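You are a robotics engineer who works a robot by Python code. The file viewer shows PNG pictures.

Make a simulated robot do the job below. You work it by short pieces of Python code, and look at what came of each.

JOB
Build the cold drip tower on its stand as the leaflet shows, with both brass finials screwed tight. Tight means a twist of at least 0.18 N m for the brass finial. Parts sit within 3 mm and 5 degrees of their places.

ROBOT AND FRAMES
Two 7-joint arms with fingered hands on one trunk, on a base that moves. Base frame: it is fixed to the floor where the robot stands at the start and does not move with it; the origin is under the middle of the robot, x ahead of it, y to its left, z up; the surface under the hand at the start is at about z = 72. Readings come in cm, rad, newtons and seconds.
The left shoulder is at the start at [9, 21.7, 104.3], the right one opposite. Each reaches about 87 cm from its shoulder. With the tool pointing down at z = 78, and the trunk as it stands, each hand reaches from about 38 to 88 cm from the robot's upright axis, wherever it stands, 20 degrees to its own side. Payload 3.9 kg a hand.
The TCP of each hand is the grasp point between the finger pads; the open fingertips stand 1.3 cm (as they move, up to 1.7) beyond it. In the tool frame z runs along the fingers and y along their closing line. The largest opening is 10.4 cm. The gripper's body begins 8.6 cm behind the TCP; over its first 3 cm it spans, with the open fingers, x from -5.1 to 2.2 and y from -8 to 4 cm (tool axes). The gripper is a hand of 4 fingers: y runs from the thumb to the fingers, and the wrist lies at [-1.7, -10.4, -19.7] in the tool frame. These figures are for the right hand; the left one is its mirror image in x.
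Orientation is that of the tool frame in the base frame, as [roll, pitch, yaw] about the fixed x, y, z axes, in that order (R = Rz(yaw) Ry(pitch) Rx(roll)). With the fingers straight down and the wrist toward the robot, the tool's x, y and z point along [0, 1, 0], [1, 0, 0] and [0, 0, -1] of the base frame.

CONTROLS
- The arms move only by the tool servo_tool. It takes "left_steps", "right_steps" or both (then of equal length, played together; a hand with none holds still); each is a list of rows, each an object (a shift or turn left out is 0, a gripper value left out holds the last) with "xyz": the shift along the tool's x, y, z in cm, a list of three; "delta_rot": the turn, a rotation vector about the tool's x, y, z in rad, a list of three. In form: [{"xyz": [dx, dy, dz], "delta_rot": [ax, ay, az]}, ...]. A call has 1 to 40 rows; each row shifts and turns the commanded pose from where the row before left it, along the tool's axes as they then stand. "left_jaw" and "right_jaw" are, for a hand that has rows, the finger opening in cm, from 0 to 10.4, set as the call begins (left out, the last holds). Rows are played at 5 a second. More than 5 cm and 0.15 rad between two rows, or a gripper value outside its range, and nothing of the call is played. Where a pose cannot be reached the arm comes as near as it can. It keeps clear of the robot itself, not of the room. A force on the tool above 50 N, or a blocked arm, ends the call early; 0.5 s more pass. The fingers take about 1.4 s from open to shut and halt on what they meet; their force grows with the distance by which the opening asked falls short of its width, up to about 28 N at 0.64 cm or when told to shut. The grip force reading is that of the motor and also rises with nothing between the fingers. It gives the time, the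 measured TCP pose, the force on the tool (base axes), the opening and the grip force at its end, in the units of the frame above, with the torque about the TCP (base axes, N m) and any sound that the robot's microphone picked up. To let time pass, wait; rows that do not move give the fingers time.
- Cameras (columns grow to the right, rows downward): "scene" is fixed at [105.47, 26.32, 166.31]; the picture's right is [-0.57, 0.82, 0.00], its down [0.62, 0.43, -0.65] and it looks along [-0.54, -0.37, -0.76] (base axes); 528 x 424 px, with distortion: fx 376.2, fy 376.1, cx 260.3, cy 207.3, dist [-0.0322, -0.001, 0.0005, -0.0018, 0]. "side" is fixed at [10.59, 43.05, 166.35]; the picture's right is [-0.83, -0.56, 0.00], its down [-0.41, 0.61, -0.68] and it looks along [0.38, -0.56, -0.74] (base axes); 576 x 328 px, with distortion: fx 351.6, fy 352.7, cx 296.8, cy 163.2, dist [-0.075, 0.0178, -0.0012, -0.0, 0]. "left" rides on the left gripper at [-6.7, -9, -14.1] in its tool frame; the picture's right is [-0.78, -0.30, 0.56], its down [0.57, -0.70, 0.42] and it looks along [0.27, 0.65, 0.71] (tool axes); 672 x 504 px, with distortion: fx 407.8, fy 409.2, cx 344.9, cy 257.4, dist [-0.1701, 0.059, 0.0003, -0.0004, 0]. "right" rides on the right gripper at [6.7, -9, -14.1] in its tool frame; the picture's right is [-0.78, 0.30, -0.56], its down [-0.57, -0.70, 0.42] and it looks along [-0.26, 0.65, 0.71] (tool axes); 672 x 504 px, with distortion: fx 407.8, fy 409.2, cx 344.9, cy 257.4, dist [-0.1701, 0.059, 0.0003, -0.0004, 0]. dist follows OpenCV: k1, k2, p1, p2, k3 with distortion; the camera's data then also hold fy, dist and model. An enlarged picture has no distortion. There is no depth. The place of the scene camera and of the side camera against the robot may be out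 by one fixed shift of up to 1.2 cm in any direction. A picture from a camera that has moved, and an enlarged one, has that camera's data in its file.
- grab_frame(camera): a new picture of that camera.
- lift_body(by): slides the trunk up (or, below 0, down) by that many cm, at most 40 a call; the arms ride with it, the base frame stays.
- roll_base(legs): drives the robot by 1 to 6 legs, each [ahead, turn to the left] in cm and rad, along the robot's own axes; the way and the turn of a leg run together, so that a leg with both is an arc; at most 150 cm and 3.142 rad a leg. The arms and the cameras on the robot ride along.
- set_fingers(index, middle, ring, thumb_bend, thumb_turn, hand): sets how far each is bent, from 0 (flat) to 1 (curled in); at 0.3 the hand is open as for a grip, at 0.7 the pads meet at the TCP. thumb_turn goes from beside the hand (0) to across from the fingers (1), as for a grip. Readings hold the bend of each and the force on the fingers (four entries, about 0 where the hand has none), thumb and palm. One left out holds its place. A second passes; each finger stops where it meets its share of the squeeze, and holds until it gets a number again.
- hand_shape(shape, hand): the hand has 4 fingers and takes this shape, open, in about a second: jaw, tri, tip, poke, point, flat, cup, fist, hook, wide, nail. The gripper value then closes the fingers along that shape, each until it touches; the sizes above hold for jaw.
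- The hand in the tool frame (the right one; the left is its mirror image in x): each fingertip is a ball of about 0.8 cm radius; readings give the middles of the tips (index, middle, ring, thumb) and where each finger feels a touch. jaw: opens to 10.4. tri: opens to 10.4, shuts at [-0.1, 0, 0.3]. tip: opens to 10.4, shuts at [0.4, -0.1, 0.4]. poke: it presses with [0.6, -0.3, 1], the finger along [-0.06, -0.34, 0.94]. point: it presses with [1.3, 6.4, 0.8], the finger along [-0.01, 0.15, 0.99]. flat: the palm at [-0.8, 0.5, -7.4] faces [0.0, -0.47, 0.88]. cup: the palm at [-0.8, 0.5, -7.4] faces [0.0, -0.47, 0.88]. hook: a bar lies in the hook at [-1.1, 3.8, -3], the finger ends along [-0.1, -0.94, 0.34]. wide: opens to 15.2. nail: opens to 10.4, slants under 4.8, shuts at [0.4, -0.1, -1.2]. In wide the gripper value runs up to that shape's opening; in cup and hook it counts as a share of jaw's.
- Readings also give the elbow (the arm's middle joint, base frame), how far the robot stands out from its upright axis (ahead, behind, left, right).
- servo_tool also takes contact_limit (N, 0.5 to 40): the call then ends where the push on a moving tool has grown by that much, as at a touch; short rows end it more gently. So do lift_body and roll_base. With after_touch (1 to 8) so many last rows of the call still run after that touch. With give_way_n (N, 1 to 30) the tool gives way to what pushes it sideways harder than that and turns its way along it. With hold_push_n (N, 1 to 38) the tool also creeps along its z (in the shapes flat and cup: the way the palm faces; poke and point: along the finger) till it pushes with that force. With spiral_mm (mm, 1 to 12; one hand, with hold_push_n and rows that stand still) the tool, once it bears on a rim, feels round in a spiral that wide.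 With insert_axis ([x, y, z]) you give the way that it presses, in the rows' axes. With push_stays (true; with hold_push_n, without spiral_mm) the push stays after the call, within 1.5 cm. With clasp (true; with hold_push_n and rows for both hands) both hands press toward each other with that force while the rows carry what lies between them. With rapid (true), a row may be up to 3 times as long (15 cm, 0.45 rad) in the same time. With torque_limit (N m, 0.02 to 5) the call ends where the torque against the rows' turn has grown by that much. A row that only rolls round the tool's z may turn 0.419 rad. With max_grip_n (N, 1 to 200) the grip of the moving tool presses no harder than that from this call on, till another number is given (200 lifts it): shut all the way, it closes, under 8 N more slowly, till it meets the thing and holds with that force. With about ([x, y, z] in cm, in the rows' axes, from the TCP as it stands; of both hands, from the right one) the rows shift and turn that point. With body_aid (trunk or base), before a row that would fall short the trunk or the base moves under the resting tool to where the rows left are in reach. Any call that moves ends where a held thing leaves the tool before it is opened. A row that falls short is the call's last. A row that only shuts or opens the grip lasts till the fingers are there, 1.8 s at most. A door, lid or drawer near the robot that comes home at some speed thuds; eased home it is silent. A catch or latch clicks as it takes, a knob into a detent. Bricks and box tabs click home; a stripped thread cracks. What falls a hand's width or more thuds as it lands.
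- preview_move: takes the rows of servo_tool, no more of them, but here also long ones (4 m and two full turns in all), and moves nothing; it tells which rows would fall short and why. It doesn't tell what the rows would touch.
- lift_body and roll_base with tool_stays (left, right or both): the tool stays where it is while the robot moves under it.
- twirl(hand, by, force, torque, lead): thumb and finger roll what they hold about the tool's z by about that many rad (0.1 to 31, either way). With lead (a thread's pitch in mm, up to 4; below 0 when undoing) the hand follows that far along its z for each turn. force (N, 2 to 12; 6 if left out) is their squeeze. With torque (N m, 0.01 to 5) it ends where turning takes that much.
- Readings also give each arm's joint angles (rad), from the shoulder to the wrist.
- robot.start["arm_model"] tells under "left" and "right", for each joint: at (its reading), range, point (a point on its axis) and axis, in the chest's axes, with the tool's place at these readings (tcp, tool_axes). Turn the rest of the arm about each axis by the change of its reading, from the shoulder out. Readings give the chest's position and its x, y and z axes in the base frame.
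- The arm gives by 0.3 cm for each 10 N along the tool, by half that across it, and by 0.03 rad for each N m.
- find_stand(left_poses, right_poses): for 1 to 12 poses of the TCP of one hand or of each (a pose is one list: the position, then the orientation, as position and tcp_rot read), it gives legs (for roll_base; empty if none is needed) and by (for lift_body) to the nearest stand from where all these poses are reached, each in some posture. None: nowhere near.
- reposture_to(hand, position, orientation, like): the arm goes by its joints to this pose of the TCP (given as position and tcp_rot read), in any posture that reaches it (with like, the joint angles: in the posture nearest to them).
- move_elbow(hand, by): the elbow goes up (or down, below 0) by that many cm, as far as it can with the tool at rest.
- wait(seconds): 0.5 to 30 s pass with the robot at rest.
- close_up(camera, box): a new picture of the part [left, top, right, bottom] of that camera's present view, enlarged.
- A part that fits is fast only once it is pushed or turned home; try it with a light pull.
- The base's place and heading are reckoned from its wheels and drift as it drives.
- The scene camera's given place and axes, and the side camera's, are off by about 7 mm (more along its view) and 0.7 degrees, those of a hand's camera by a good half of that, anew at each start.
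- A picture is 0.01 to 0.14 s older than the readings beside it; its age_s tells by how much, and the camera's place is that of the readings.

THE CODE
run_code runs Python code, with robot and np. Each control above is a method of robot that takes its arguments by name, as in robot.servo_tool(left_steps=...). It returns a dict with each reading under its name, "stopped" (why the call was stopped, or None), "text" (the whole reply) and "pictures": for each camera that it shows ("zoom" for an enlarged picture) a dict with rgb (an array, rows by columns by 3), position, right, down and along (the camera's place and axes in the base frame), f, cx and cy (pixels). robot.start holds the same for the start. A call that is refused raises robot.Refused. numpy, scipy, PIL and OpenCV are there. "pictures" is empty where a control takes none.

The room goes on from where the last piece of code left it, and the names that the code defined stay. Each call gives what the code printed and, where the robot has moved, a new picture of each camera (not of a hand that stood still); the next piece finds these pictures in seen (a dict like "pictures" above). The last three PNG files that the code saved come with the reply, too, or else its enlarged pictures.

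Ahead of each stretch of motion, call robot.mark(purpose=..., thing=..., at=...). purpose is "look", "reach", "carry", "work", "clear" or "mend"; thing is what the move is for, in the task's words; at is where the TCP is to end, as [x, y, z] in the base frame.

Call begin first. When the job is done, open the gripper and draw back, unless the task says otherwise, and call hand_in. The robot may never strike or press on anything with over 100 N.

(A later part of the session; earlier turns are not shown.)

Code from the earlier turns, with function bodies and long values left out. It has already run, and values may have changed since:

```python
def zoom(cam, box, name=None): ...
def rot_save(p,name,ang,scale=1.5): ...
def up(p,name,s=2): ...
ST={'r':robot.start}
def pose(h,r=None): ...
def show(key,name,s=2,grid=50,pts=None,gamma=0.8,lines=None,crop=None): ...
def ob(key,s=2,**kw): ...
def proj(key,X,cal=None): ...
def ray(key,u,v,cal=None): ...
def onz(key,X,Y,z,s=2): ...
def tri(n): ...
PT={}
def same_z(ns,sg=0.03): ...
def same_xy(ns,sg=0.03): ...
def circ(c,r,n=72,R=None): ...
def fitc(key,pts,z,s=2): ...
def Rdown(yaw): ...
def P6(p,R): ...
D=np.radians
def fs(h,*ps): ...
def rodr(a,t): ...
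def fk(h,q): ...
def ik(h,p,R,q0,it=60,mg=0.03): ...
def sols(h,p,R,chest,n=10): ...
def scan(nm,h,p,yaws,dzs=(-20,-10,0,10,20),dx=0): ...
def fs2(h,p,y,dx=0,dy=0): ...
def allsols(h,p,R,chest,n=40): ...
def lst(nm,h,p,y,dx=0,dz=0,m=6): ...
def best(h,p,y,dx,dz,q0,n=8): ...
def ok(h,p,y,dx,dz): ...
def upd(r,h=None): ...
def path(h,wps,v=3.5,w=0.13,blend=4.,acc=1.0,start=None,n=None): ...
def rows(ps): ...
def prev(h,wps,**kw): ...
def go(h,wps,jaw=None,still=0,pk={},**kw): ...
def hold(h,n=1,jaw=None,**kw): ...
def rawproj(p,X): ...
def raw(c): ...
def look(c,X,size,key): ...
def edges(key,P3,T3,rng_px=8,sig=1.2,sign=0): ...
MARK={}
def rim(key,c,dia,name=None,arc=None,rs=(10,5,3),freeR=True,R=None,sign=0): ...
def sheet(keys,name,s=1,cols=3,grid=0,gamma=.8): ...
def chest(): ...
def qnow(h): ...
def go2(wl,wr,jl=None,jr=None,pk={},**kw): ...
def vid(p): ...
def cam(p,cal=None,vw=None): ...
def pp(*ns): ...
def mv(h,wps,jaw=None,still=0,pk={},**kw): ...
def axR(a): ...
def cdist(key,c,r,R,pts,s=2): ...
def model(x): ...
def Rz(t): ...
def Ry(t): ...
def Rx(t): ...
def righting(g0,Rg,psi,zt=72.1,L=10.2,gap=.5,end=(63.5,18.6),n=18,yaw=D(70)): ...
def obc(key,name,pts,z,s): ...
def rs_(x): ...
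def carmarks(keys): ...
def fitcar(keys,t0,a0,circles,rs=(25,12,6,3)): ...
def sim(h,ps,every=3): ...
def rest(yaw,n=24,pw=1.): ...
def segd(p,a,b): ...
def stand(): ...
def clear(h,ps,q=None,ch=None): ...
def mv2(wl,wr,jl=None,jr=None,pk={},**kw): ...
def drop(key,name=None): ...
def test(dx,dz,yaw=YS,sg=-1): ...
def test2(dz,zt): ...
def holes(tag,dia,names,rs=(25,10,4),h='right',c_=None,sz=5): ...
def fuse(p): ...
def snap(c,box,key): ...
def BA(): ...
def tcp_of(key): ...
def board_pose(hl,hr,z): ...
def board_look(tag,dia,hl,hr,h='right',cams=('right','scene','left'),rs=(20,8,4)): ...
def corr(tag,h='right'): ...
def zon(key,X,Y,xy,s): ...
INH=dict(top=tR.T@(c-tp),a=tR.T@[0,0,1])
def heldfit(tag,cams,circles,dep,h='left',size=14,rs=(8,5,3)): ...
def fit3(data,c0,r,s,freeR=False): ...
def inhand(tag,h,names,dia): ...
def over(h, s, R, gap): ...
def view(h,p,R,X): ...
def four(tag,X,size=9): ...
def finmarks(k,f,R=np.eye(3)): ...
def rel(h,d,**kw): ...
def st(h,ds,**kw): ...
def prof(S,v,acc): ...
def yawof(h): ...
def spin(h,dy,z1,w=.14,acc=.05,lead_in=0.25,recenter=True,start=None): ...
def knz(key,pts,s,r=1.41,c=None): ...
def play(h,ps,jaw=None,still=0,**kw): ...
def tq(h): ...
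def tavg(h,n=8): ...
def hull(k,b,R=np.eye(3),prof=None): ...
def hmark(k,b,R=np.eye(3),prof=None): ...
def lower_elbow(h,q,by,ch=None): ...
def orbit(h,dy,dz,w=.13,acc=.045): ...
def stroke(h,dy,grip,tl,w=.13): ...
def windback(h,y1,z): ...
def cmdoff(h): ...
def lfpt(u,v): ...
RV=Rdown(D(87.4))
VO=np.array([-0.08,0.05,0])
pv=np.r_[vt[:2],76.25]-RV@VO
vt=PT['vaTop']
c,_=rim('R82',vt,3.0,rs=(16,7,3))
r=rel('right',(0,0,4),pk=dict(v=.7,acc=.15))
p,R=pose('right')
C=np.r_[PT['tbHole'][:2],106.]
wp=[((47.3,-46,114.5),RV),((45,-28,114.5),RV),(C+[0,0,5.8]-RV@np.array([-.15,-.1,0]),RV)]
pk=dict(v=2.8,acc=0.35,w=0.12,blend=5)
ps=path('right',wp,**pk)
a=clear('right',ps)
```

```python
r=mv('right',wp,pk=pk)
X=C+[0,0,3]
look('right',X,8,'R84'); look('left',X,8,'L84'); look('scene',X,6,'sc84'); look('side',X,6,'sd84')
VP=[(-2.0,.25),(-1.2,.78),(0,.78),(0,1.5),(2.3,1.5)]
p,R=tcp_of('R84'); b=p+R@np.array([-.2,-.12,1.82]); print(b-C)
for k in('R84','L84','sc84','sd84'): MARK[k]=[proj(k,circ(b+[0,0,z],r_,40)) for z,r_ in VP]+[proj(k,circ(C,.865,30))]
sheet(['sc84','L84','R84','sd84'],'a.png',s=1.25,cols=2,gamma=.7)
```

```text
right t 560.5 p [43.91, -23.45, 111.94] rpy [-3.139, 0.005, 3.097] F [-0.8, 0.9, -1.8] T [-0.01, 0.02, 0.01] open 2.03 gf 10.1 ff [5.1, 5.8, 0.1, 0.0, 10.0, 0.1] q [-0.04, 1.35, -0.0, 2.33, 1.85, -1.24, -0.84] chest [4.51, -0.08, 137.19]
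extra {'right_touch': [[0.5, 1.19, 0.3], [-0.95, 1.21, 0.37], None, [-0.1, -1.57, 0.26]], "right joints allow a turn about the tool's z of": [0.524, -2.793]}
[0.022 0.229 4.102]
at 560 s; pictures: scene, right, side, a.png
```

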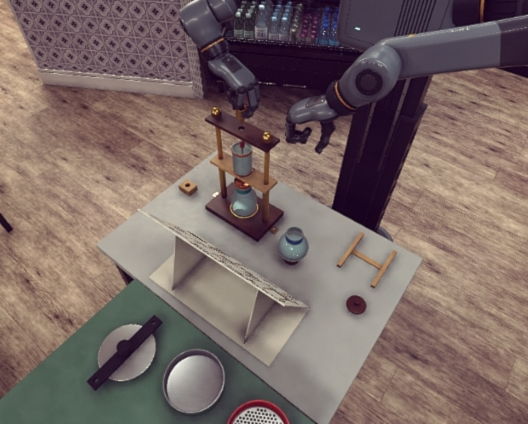

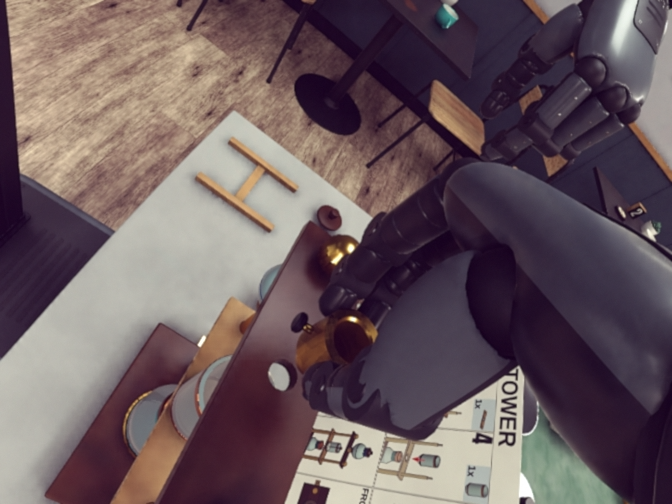

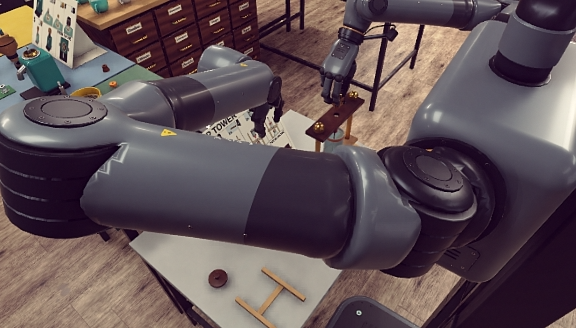

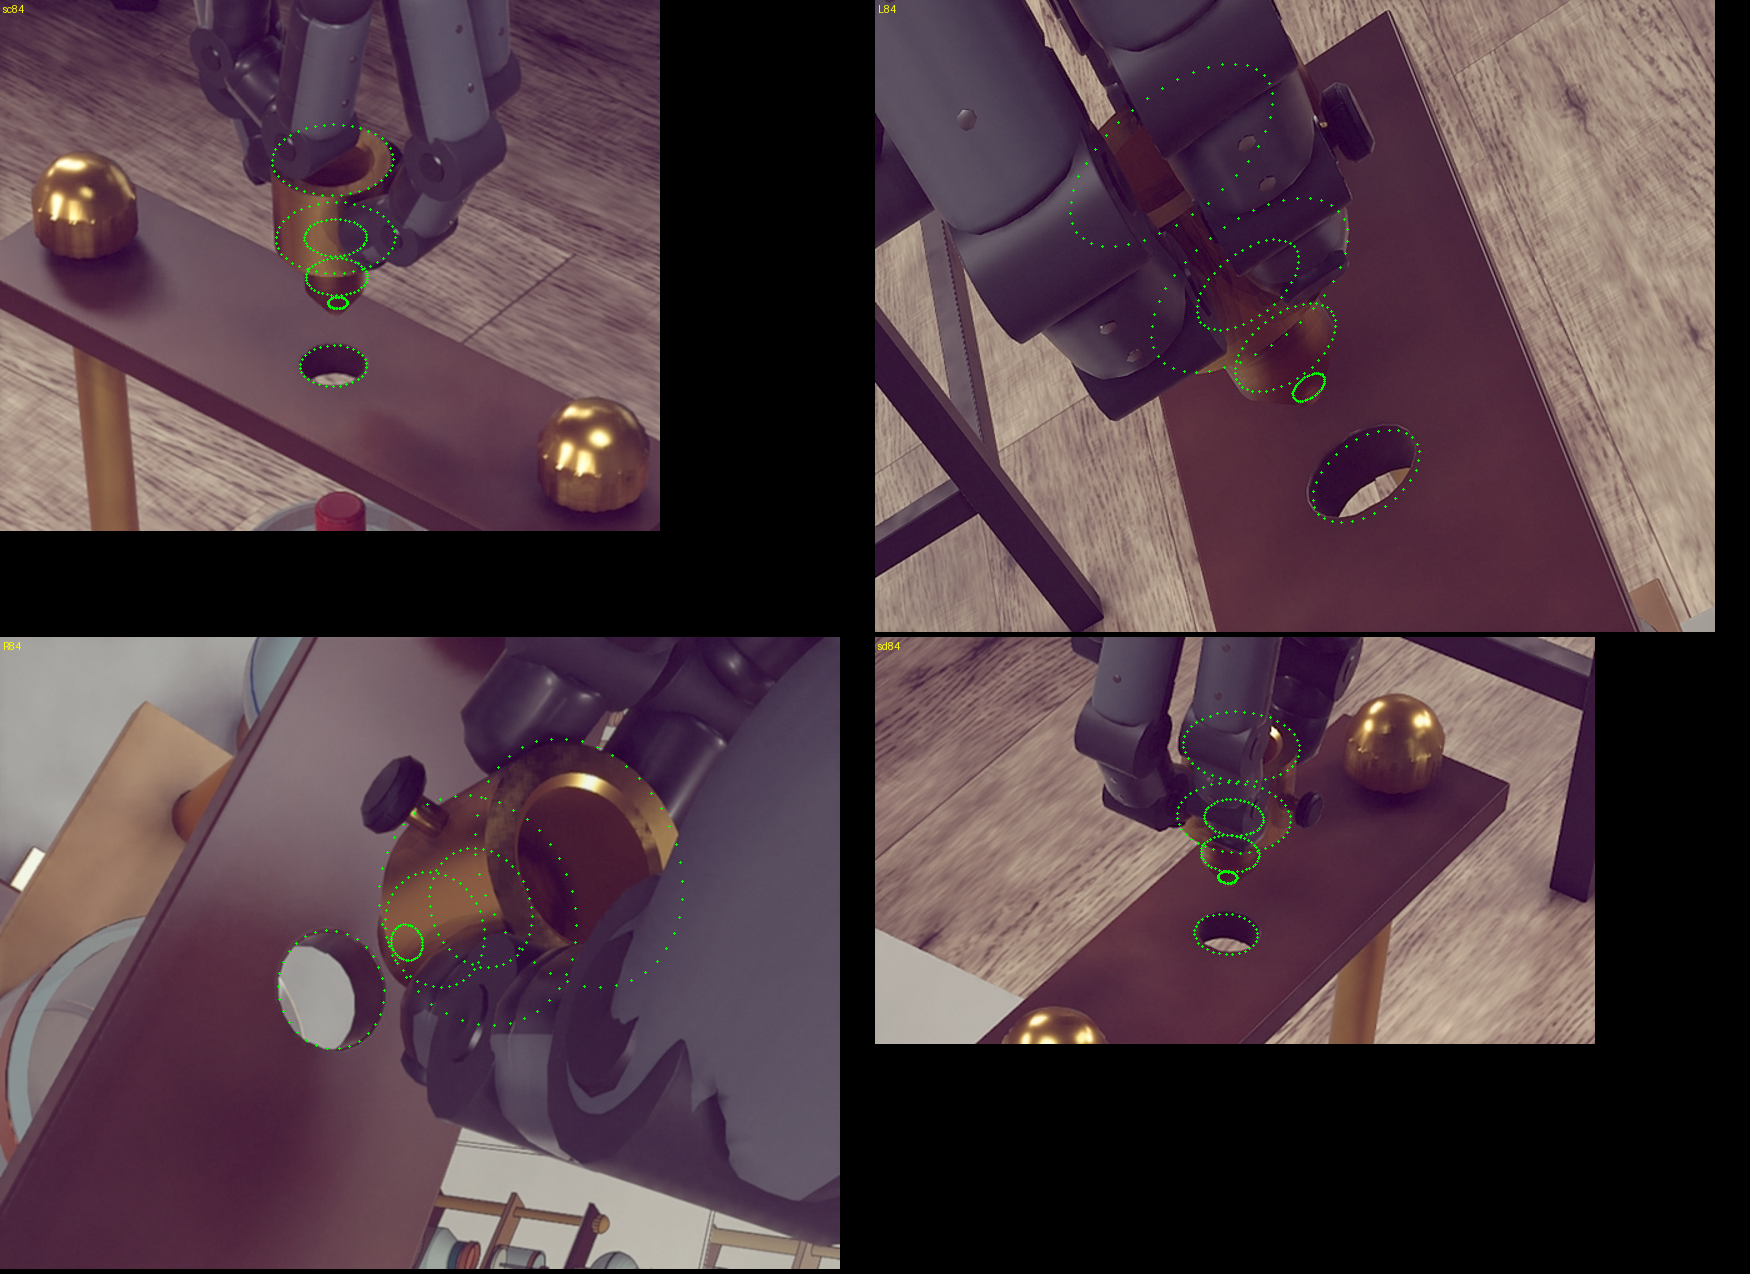

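```python
r=st('right',[(-.005,-.05,-.25),(-.01,-.08,-.45),(-.005,-.07,-.5),(0,0,-.5),(0,0,-.45),(0,0,-.4),(0,0,-.35),(0,0,-.3),(0,0,-.25),(0,0,-.2),(0,0,-.15)]+[(0,0,-.1)]*7,contact_limit=3)
X=C+[0,0,1]
look('right',X,8,'R85'); look('left',X,8,'L85'); look('scene',X,6,'sc85'); look('side',X,6,'sd85')
for k in('R85','L85','sc85','sd85'): MARK[k]=[proj(k,circ(C+[0,0,z],1.5,40)) for z in(0,2.3)]
sheet(['sc85','L85','R85','sd85'],'a.png',s=1.25,cols=2,gamma=.7)
```

```text
right t 564.0 p [43.97, -23.77, 107.87] rpy [-3.139, 0.005, 3.097] F [-0.8, 0.0, -0.8] T [-0.01, -0.03, 0.0] open 2.05 gf 10.4 ff [4.7, 6.1, 0.1, 0.0, 10.1, 0.0] q [-0.05, 1.31, -0.11, 2.3, 1.76, -1.19, -0.9] chest [4.4, -0.03, 137.24]
STOPPED: stopped in row 15 (right hand): the force on the tool changed by as much as was asked; the commanded pose now lies on the row's line, as far along as the tool got
extra {'right_touch': [[0.33, 1.06, 0.38], [-1.06, 1.15, 0.46], None, [-0.17, -1.58, 0.28]], "right joints allow a turn about the tool's z of": [0.698, -2.967], 'stopped in row 15 (right hand)': "the force on the tool changed by as much as was asked; the commanded pose now lies on the row's line, as far along as the tool got"}
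at 564 s; pictures: scene, right, side, a.png
```

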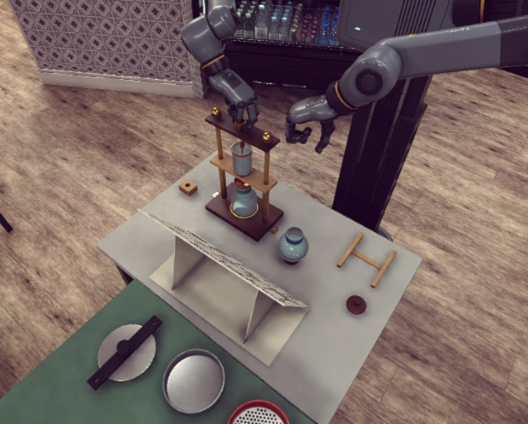

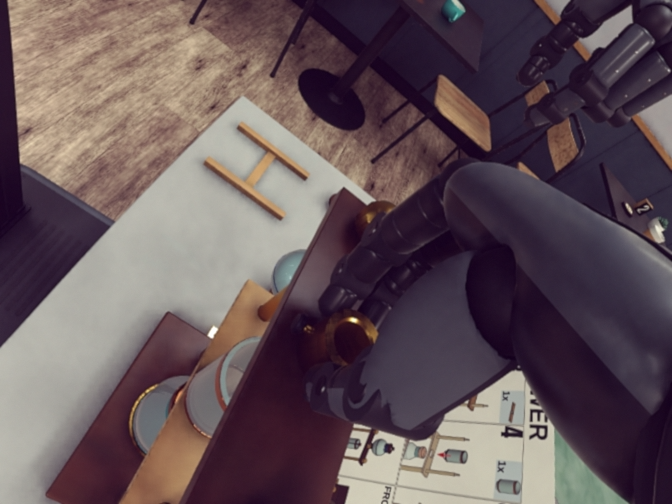

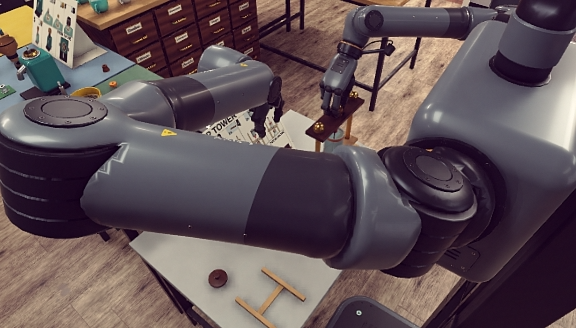

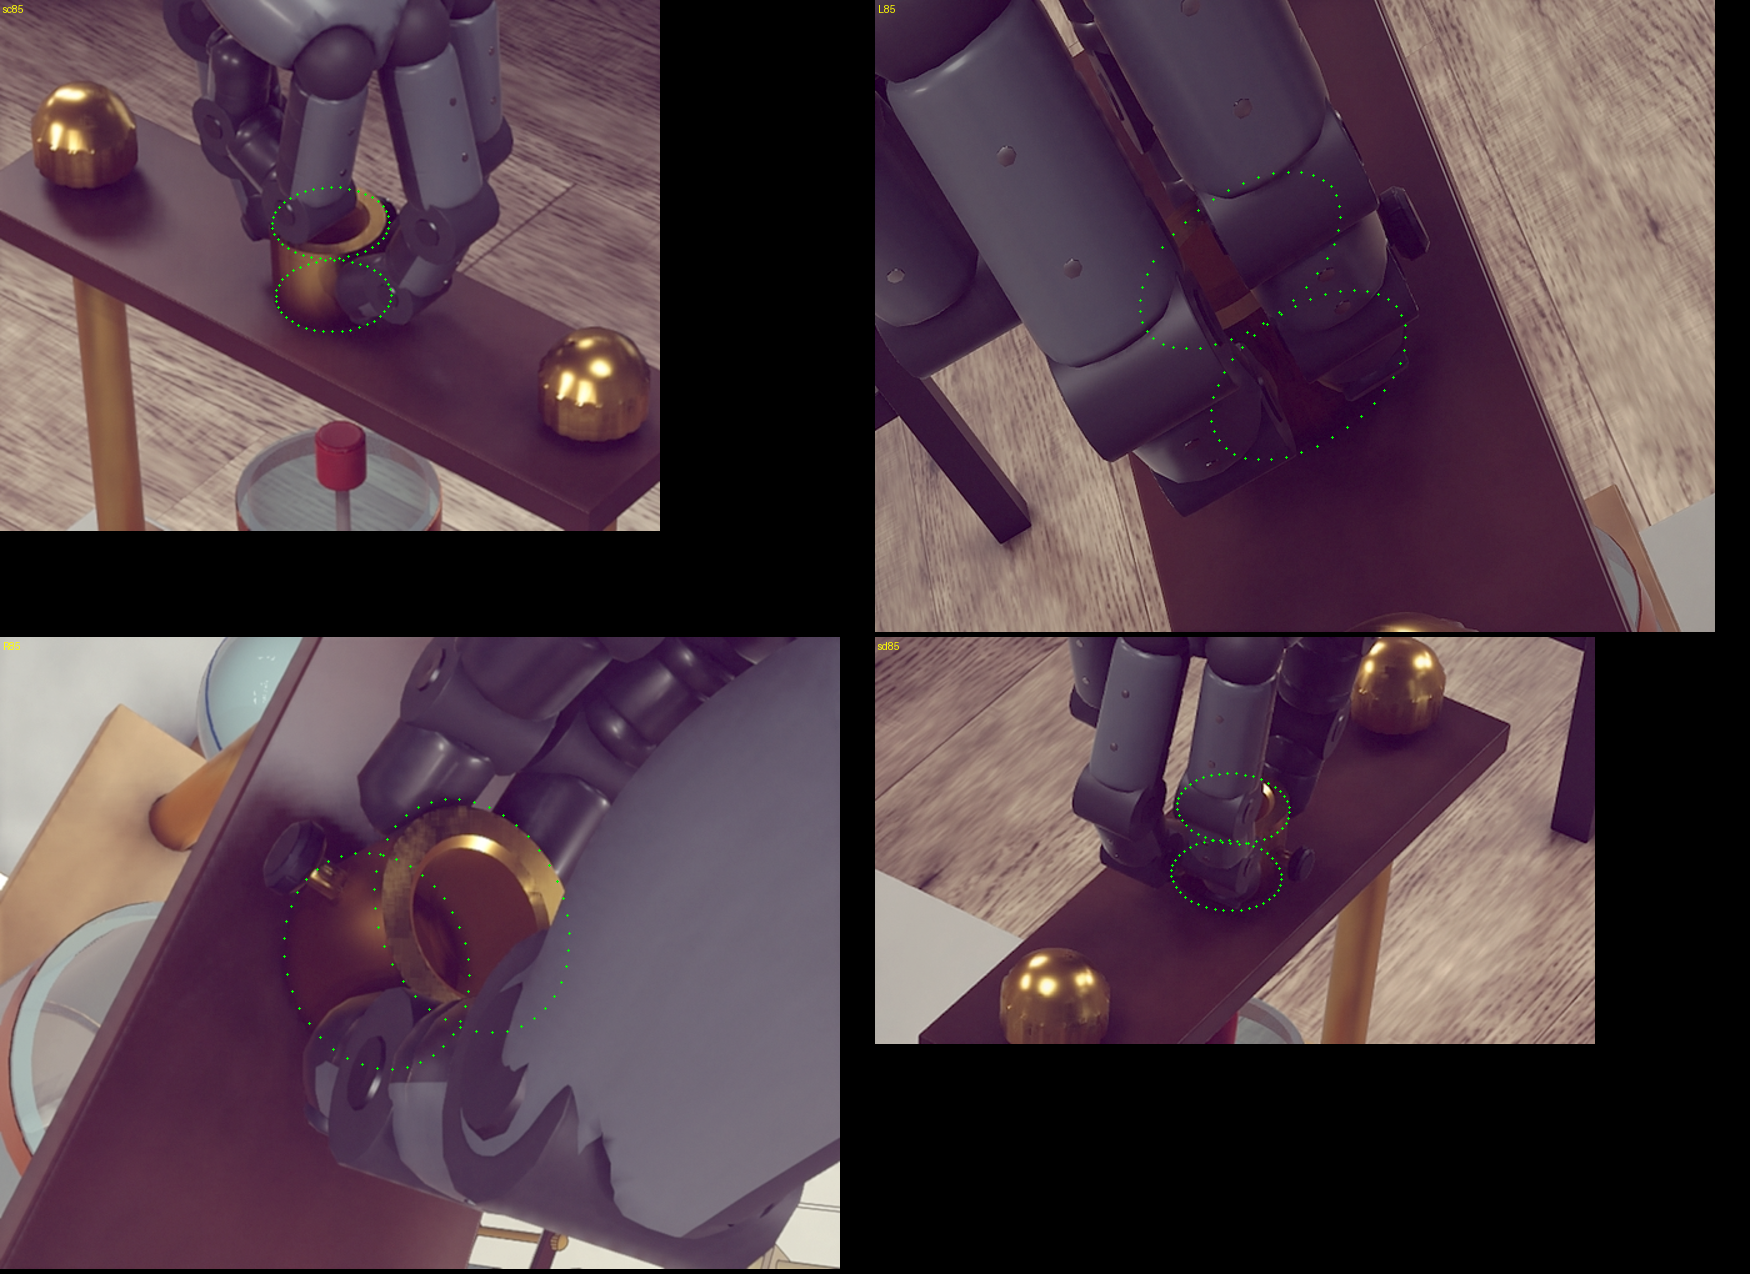

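```python
robot.mark(purpose='work',thing='brass valve',at=[44.0,-23.8,107.8])
r=st('right',[(0,0,-.07)]*5,contact_limit=4)
gt=PT['glTop']
for y in (-80,-95,-110):
    R=Rdown(D(y)); print('globe yaw',y,end=' ')
    ps=path('left',[((50.6,-1.7,100),R),(gt+[0,0,-1],R),((gt[0],gt[1],123),R),(C+[0,0,16],R),(C+[0,0,11.3],R),(C+[0,0,17],R),((53,5,122),R),(PT['lidTop']+[0,0,10],R),(PT['lidTop'],R),(PT['lidTop']+[0,0,10],R),((53,5,123),R),(C+[0,0,19],R),(C+[0,0,15],R)],**pk); a=clear('left',ps); print('   q4 range',a[:,6].min().round(2),a[:,6].max().round(2),'q6',a[:,8].min().round(2),a[:,8].max().round(2),'at',a[a[:,8].argmax(),:3].round())
for p_,y in [((47,-46,107),87),((46,-46,107),100),((45,-47,109),95),((45,-50,109),95)]:
    print(p_,y,view('right',np.array(p_,float),Rdown(D(y)),[C+[0,0,2.3],C+[0,0,6],C+[0,0,14]]))
```

```text
right t 565.1 p [43.99, -23.72, 107.85] rpy [-3.14, 0.006, 3.096] F [-2.0, -1.2, 0.9] T [0.0, 0.02, -0.02] open 2.05 gf 10.2 ff [4.8, 5.7, 0.0, 0.1, 10.8, 0.0] q [-0.04, 1.31, -0.11, 2.29, 1.76, -1.19, -0.9] chest [4.35, -0.04, 137.24]
STOPPED: stopped in row 3 (right hand): the force on the tool changed by as much as was asked; the commanded pose now lies on the row's line, as far along as the tool got
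extra {'right_touch': [[0.44, 1.13, 0.42], [-1.02, 1.17, 0.36], None, [-0.22, -1.6, 0.29]], "right joints allow a turn about the tool's z of": [0.698, -2.967], 'stopped in row 3 (right hand)': "the force on the tool changed by as much as was asked; the commanded pose now lies on the row's line, as far along as the tool got"}
globe yaw -80 min link-axis to post 24.0 max err 0.01 min|q6| 0.21 max q step 0.12 end q [ 2.08  0.46 -1.71  1.9   1.65 -0.47  0.54] elbow [ 39.  19. 154.]
   q4 range 1.22 2.22 q6 -0.72 -0.21 at [51. -2. 86.]
globe yaw -95 min link-axis to post 21.3 max err 0.02 min|q6| 0.4 max q step 0.14 end q [ 1.93  0.45 -1.55  1.8   1.92 -0.62 -0.01] elbow [ 40.  20. 150.]
   q4 range 1.07 2.22 q6 -0.91 -0.4 at [51. -2. 87.]
globe yaw -110 min link-axis to post 20.8 max err 0.02 min|q6| 0.52 max q step 0.19 end q [ 1.83  0.4  -1.43  1.66  2.1  -0.8  -0.45] elbow [ 41.  19. 147.]
   q4 range 0.9 2.22 q6 -1.11 -0.52 at [ 50.  -2. 113.]
(47, -46, 107) 87 ([[399.0, 65.0], [432.0, 29.0], [523.0, -71.0]], array([ 39.8, -54.6, 121.2]))
(46, -46, 107) 100 ([[455.0, 116.0], [491.0, 85.0], [585.0, 2.0]], array([ 40.9, -56. , 121.2]))
(45, -47, 109) 95 ([[432.0, 119.0], [464.0, 90.0], [549.0, 13.0]], array([ 39.1, -56.6, 123.2]))
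(45, -50, 109) 95 ([[439.0, 106.0], [469.0, 78.0], [548.0, 5.0]], array([ 39.1, -59.6, 123.2]))
at 565 s; pictures: scene, side
```

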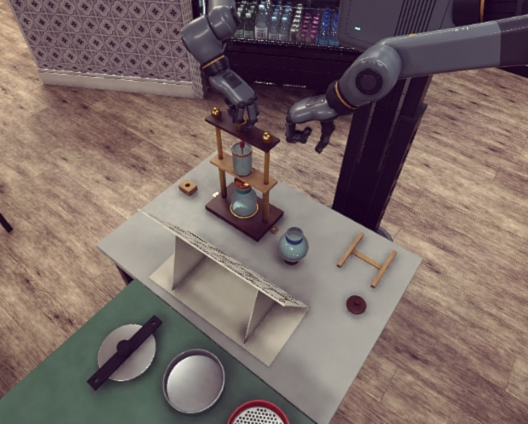

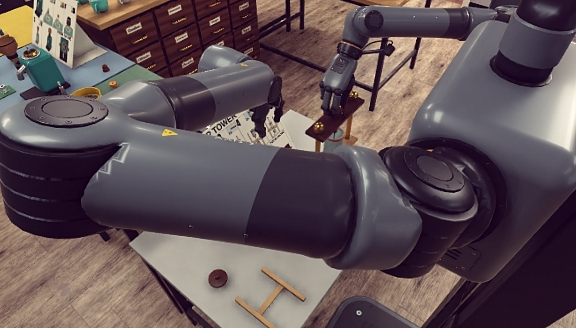

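```python
robot.mark(purpose='clear',thing='brass valve',at=[45.0,-48.0,108.5])
r=hold('right',3,jaw=4.6); assert r['right_opening']>3.8
robot.mark(purpose='reach',thing='glass globe',at=[50.6,-1.7,83.8])
r=upd(robot.hand_shape(shape='tri',hand='left'),'left')
RG=Rdown(D(-105)); p,R=pose('right')
wr=[((p[0],p[1],113.8),None),((44.8,-42,113.8),Rdown(D(95))),((45,-48,108.5),Rdown(D(98)))]
wl=[((gt[0],gt[1]+.2,97),RG),((gt[0],gt[1],88.5),RG)]
pk=dict(v=2.2,acc=0.3,w=0.12,blend=3)
n=max(len(path('left',wl,**pk)),len(path('right',wr,**pk)))-1
a=clear('left',path('left',wl,n=n,**pk)); b=clear('right',path('right',wr,n=n,**pk)); print(np.round(b[:,:3],1).tolist())
r=mv2(wl,wr,jl=7.2,pk=pk)
look('left',gt-[0,0,2],13,'L86'); look('scene',gt-[0,0,3],14,'sc86'); look('side',gt-[0,0,3],14,'sd86'); look('right',C+[0,0,1],7,'R86'); look('scene',C+[0,0,1],6,'sc86v'); look('side',C+[0,0,1],6,'sd86v')
sheet(['sc86','L86','sd86'],'a.png',s=1.25,cols=2,gamma=.7); sheet(['sc86v','R86','sd86v'],'b.png',s=1.25,cols=2,gamma=.7)
```

```text
right t 566.9 p [44.12, -23.63, 107.83] rpy [-3.138, 0.005, 3.096] F [-0.2, -0.4, 0.5] T [0.01, 0.0, 0.01] open 4.54 gf 0.1 ff [0.0, 0.0, 0.0, 0.1, 0.0, 0.0] q [-0.04, 1.31, -0.11, 2.29, 1.76, -1.19, -0.9] chest [4.41, -0.02, 137.24]
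extra {'left_mean force': [-0.2, 0.04, 0.07], 'right_mean force': [-0.46, -0.23, 0.54], "right joints allow a turn about the tool's z of": [0.698, -2.967]}
left t 567.8 p [50.21, -2.16, 115.06] rpy [3.14, -0.003, 0.212] F [-0.2, -0.4, -0.6] T [-0.02, 0.01, 0.03] open 10.0 gf 0.1 ff [0.1, 0.0, 0.0, 0.0, 0.1, 0.1] q [1.7, 1.09, -1.72, 2.23, 1.58, -0.53, 0.12] chest [4.42, -0.02, 137.24]
min link-axis to post 21.2 max err 0.02 min|q6| 0.5 max q step 0.1 end q [ 1.15  0.62 -1.67  1.55  1.9  -0.59 -1.03] elbow [ 39.  32. 129.]
min link-axis to post 18.9 max err 0.02 min|q6| 1.2 max q step 0.07 end q [-0.03  1.32  0.09  1.61  1.97 -1.71 -1.64] elbow [ 14. -50. 130.]
[[44.1, -23.6, 108.0], [44.1, -23.6, 108.5], [44.1, -23.6, 109.3], [44.1, -23.6, 110.4], [44.1, -23.7, 111.7], [44.1, -24.2, 112.9], [44.2, -25.4, 113.6], [44.3, -27.4, 113.8], [44.3, -29.5, 113.8], [44.4, -31.7, 113.8], [44.5, -33.8, 113.8], [44.6, -36.0, 113.8], [44.7, -38.1, 113.8], [44.7, -40.2, 113.7], [44.8, -42.2, 113.2], [44.9, -43.8, 112.2], [44.9, -45.0, 111.1], [44.9, -46.1, 110.2], [45.0, -46.9, 109.5], [45.0, -47.5, 109.0], [45.0, -47.8, 108.6], [45.0, -48.0, 108.5]]
left t 572.7 p [50.65, -1.67, 88.62] rpy [-3.141, 0.004, -0.255] F [0.0, -0.7, 0.1] T [-0.01, -0.02, -0.03] open 7.37 gf 0.0 ff [0.0, 0.0, 0.1, 0.1, 0.0, 0.0] q [1.13, 0.63, -1.65, 1.55, 1.87, -0.6, -1.01] chest [4.36, -0.03, 137.23]
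right t 572.7 p [44.83, -48.2, 108.49] rpy [3.136, -0.001, -3.005] F [0.8, -0.4, -0.2] T [0.01, 0.03, 0.02] open 4.54 gf 0.1 ff [0.1, 0.1, 0.1, 0.1, 0.0, 0.0] q [-0.05, 1.3, 0.12, 1.61, 1.96, -1.73, -1.64] chest [4.36, -0.03, 137.23]
extra {"left joints allow a turn about the tool's z of": [2.443, -0.175], "right joints allow a turn about the tool's z of": [4.014, -1.745]}
at 573 s; pictures: scene, right, left, side, a.png, b.png
```

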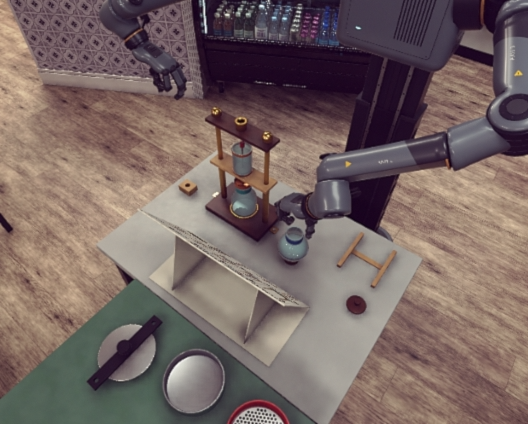

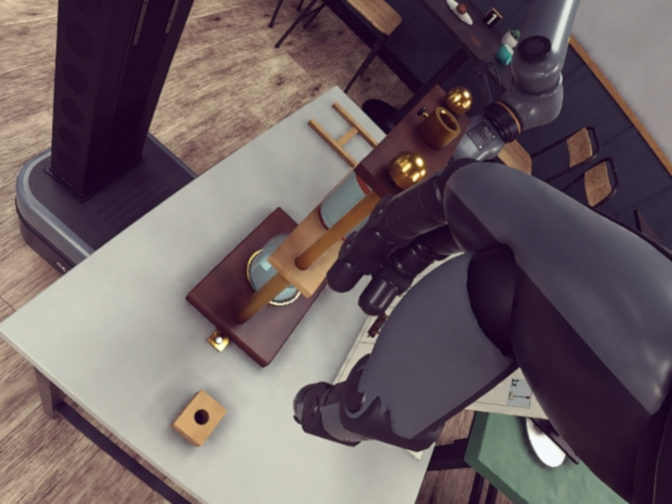

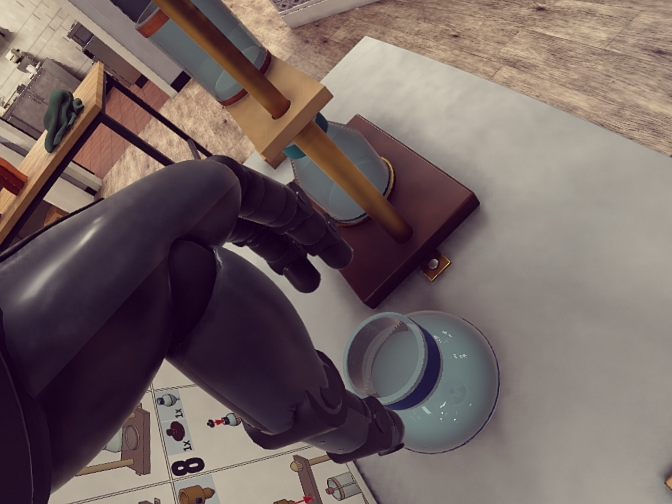

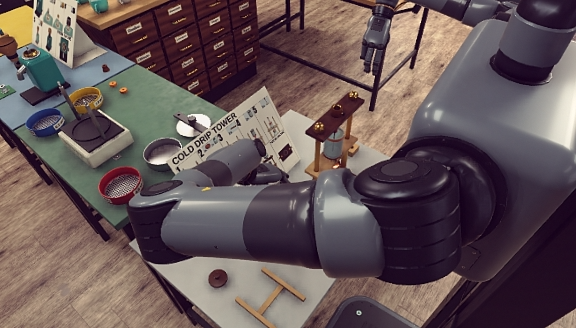

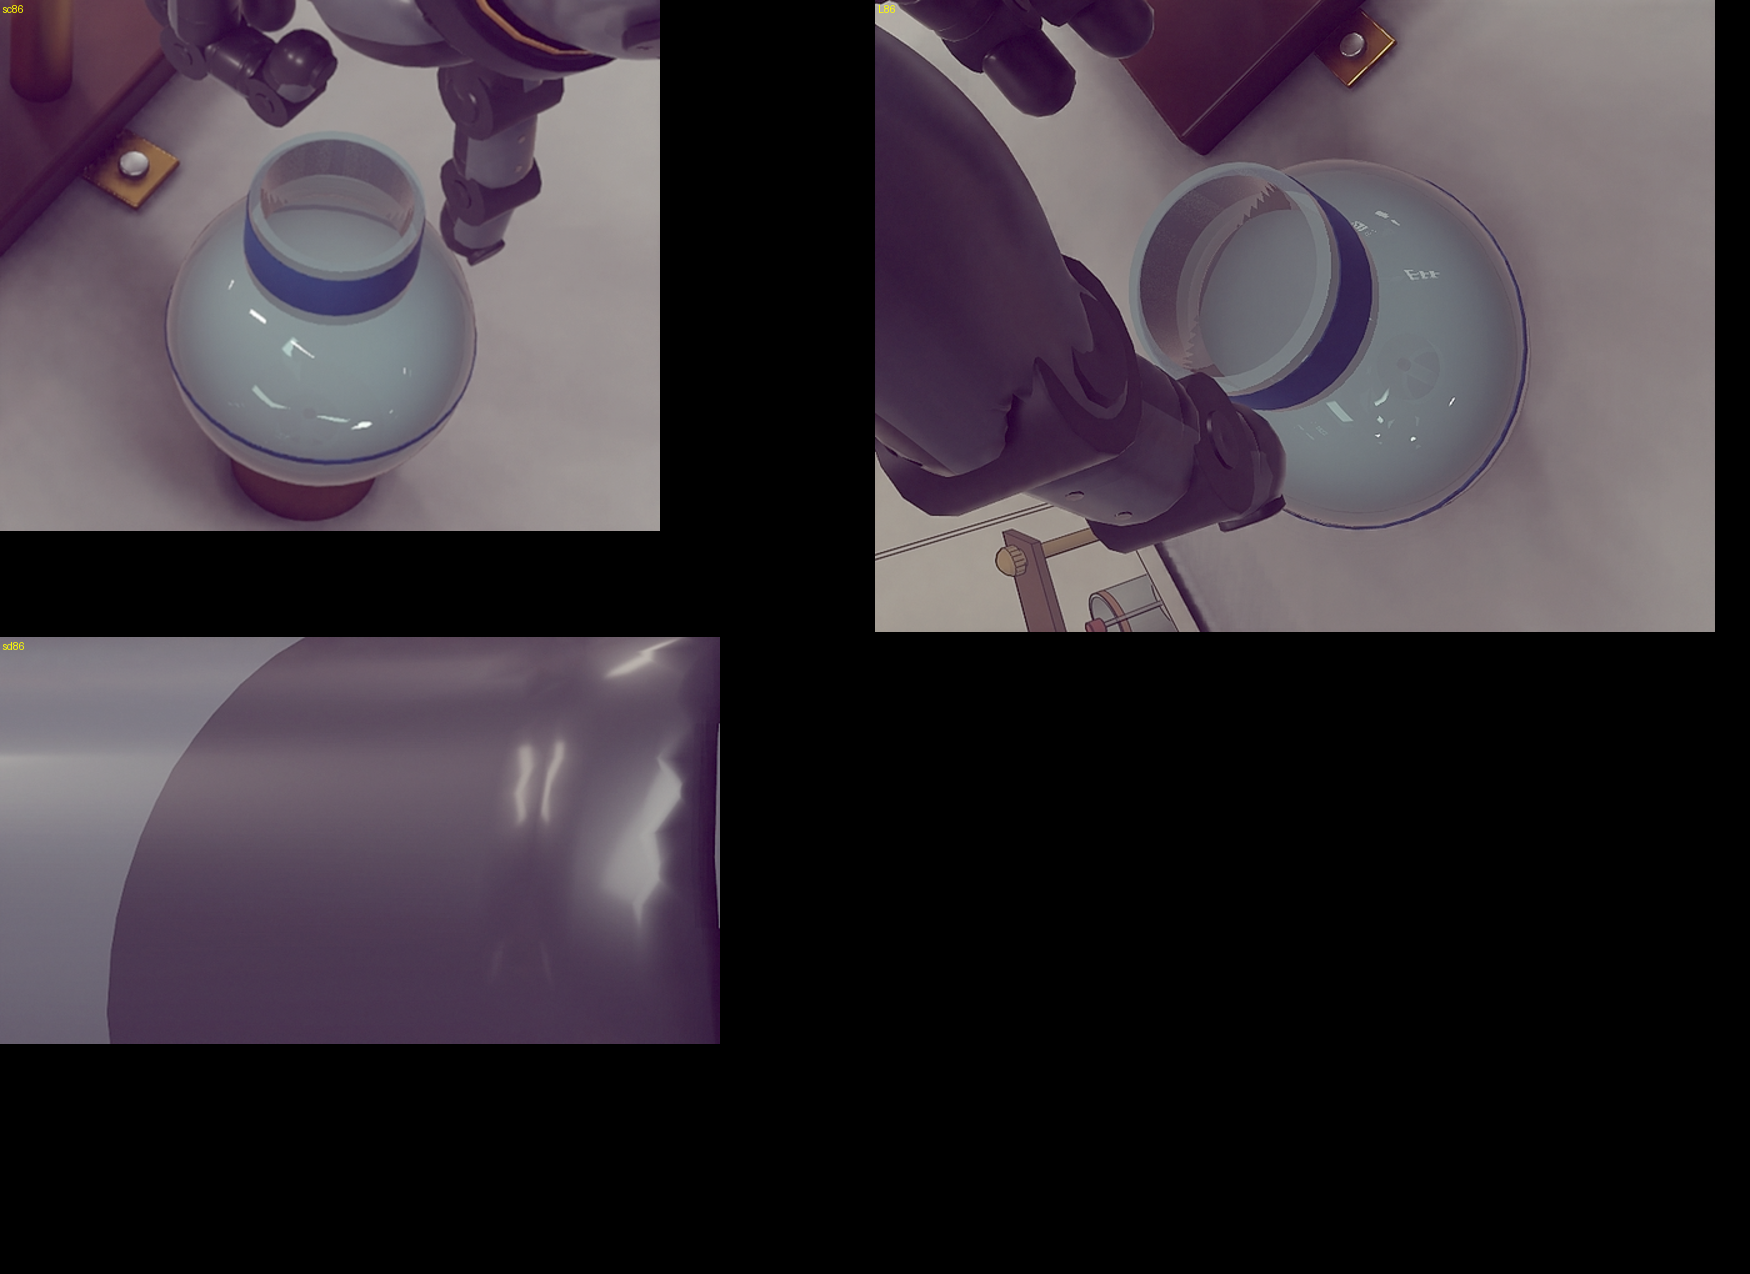

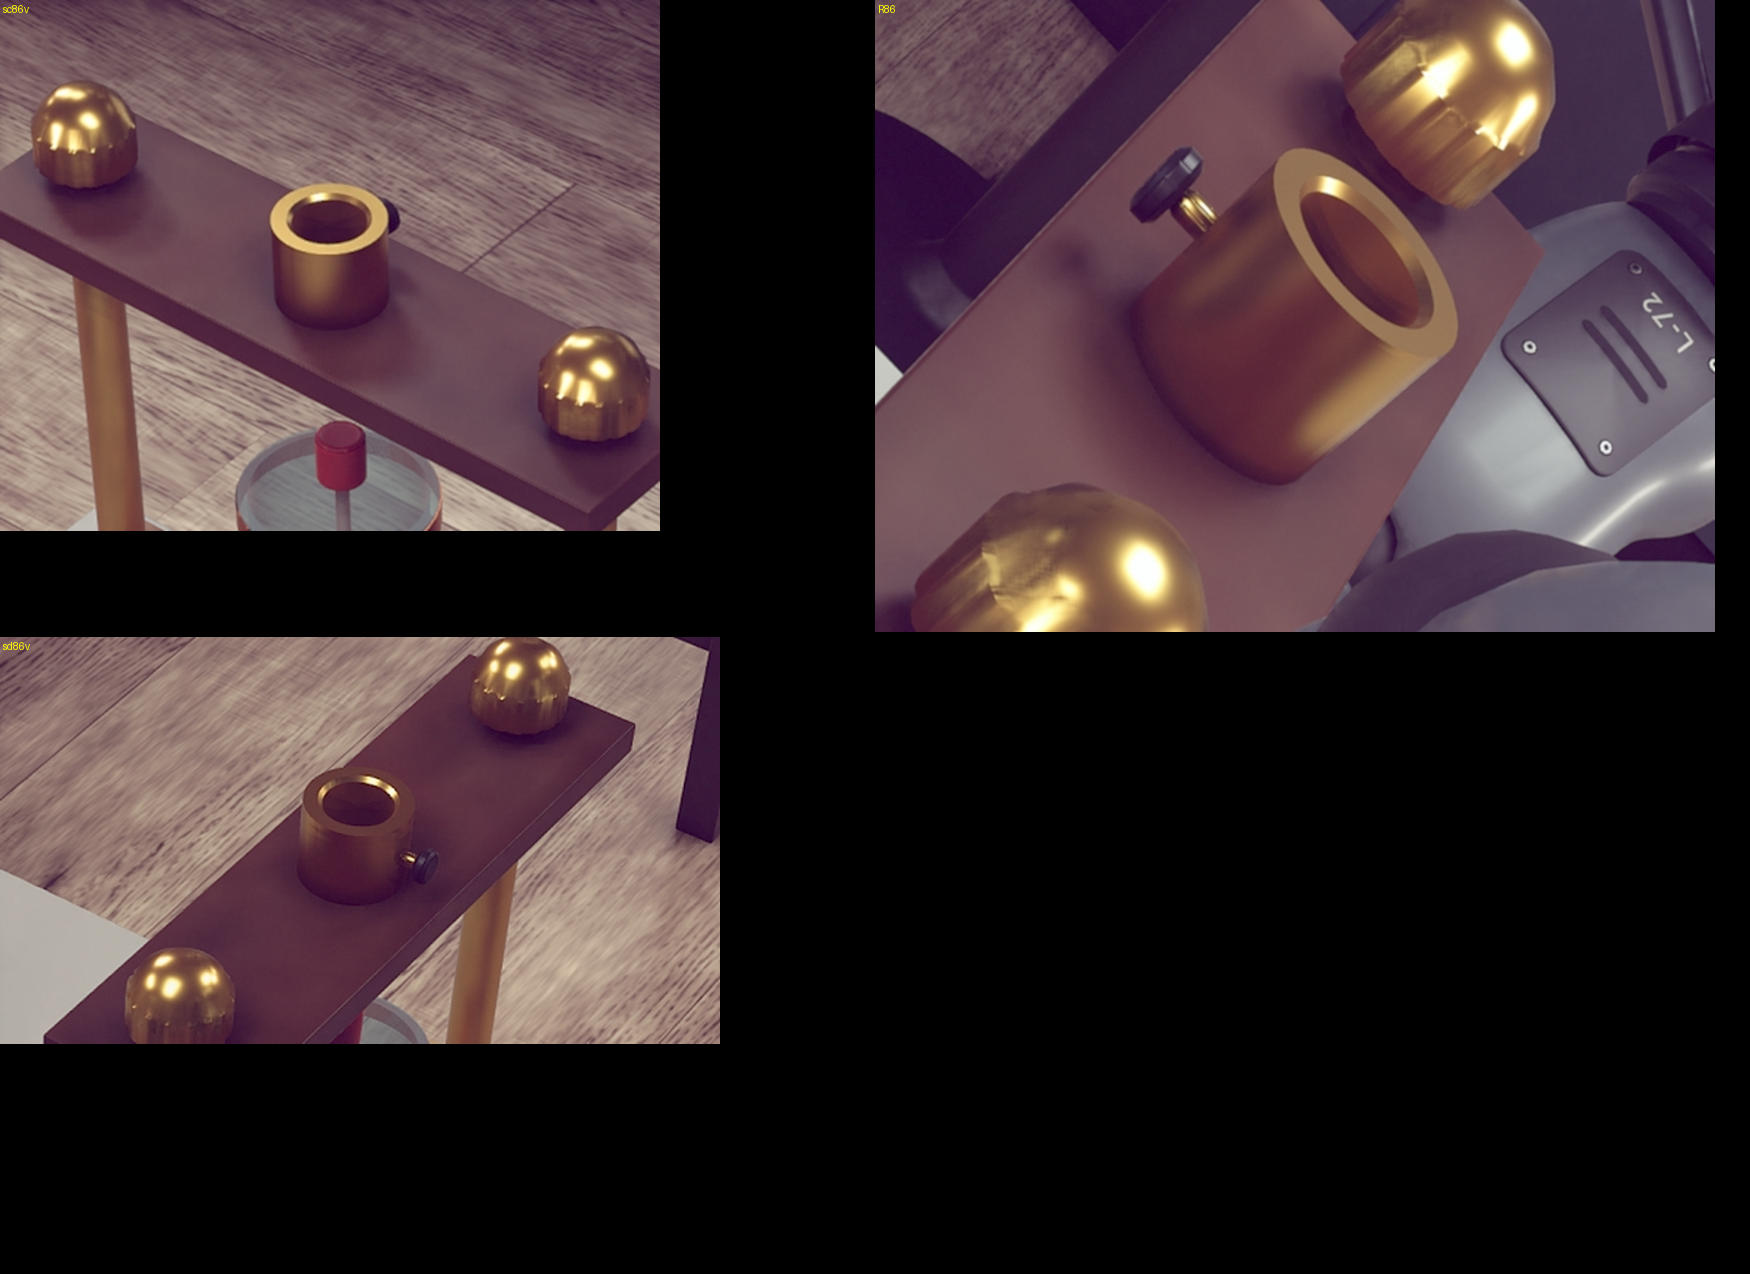

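```python
V=C+[0,0,2.35]
for k in('R86','sc86v','sd86v'): rim(k,V,3.0,name='vaTop2',rs=(14,6,3))
ob('R86',s=1.25,vaKnob2=(1165-875,185)); ob('sd86v',s=1.25,vaKnob2=(426,865-637.5))
rim('L86',gt,4.9,name='glTop',rs=(10,5,3)); rim('sc86',gt,4.9,name='glTop',rs=(6,4,3))
BA(); pp('vaTop2','vaKnob2','glTop','glHole'); gt=PT['glTop']; V=PT['vaTop2']; d=PT['vaKnob2']-V; print('knob heading',np.degrees(np.arctan2(d[1],d[0])))
p,R=tcp_of('L86'); print(p,'neck top in tool',R.T@(gt-p))
print('neck base',zon('sc86',330,324,gt[:2]+2.45*np.array([.89,.455]),1.25),'band',zon('sc86',330,316,gt[:2]+2.45*np.array([.89,.455]),1.25),zon('sc86',335,281,gt[:2]+2.45*np.array([.89,.455]),1.25))
print('equator',zon('sc86',322,463,gt[:2]+4.4*np.array([.89,.455]),1.25))
print(ST['r']['left_fingertips'])
sheet(['sc86','L86','R86','sd86v'],'a.png',s=1.25,cols=2,gamma=.7)
```

```text
R86 vaTop2 [ 44.258 -23.763 108.35 ] dia 3.016 inl 0.98
sc86v vaTop2 [ 44.096 -23.924 108.35 ] dia 3.004 inl 1.00
sd86v vaTop2 [ 44.277 -24.042 108.35 ] dia 2.994 inl 0.92
L86 glTop [50.74  -1.603 84.731] dia 4.754 inl 0.74
sc86 glTop [50.817 -1.607 84.731] dia 4.786 inl 0.91
rms 0.72 [('l0_car', 'lidTop', [3.6, -0.2]), ('l0_car', 'lfBL', [-3.1, 1.1]), ('d_lf', 'lfTR', [-3.4, 0.4]), ('r19_glTop', 'glTop', [-0.3, 4.0]), ('sc86', 'glTop', [0.4, -4.8])]
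left [ 0.13   0.171 -0.234] [-0.046 -0.017  0.138]
right [ 0.072 -0.076 -0.093] [-0.343  0.194  0.326]
vaTop2 [ 44.228 -23.863 108.45 ]
vaKnob2 [ 42.023 -23.891 107.287]
glTop [50.672 -1.701 84.672]
glHole [50.69  -1.703 74.508]
knob heading -179.27928134266693
[50.577 -1.718 88.697] neck top in tool [ 0.104 -0.04   4.024]
neck base [52.779 -0.431 82.538] band [52.791 -0.456 82.909] [52.787 -0.447 84.538]
equator [54.42   0.66  78.674]
[[-1.08, 4.42, 0.37], [1.09, 4.42, 0.41], [3.01, -0.75, -5.28], [0.01, -4.53, 0.38]]
at 573 s; pictures: a.png
```

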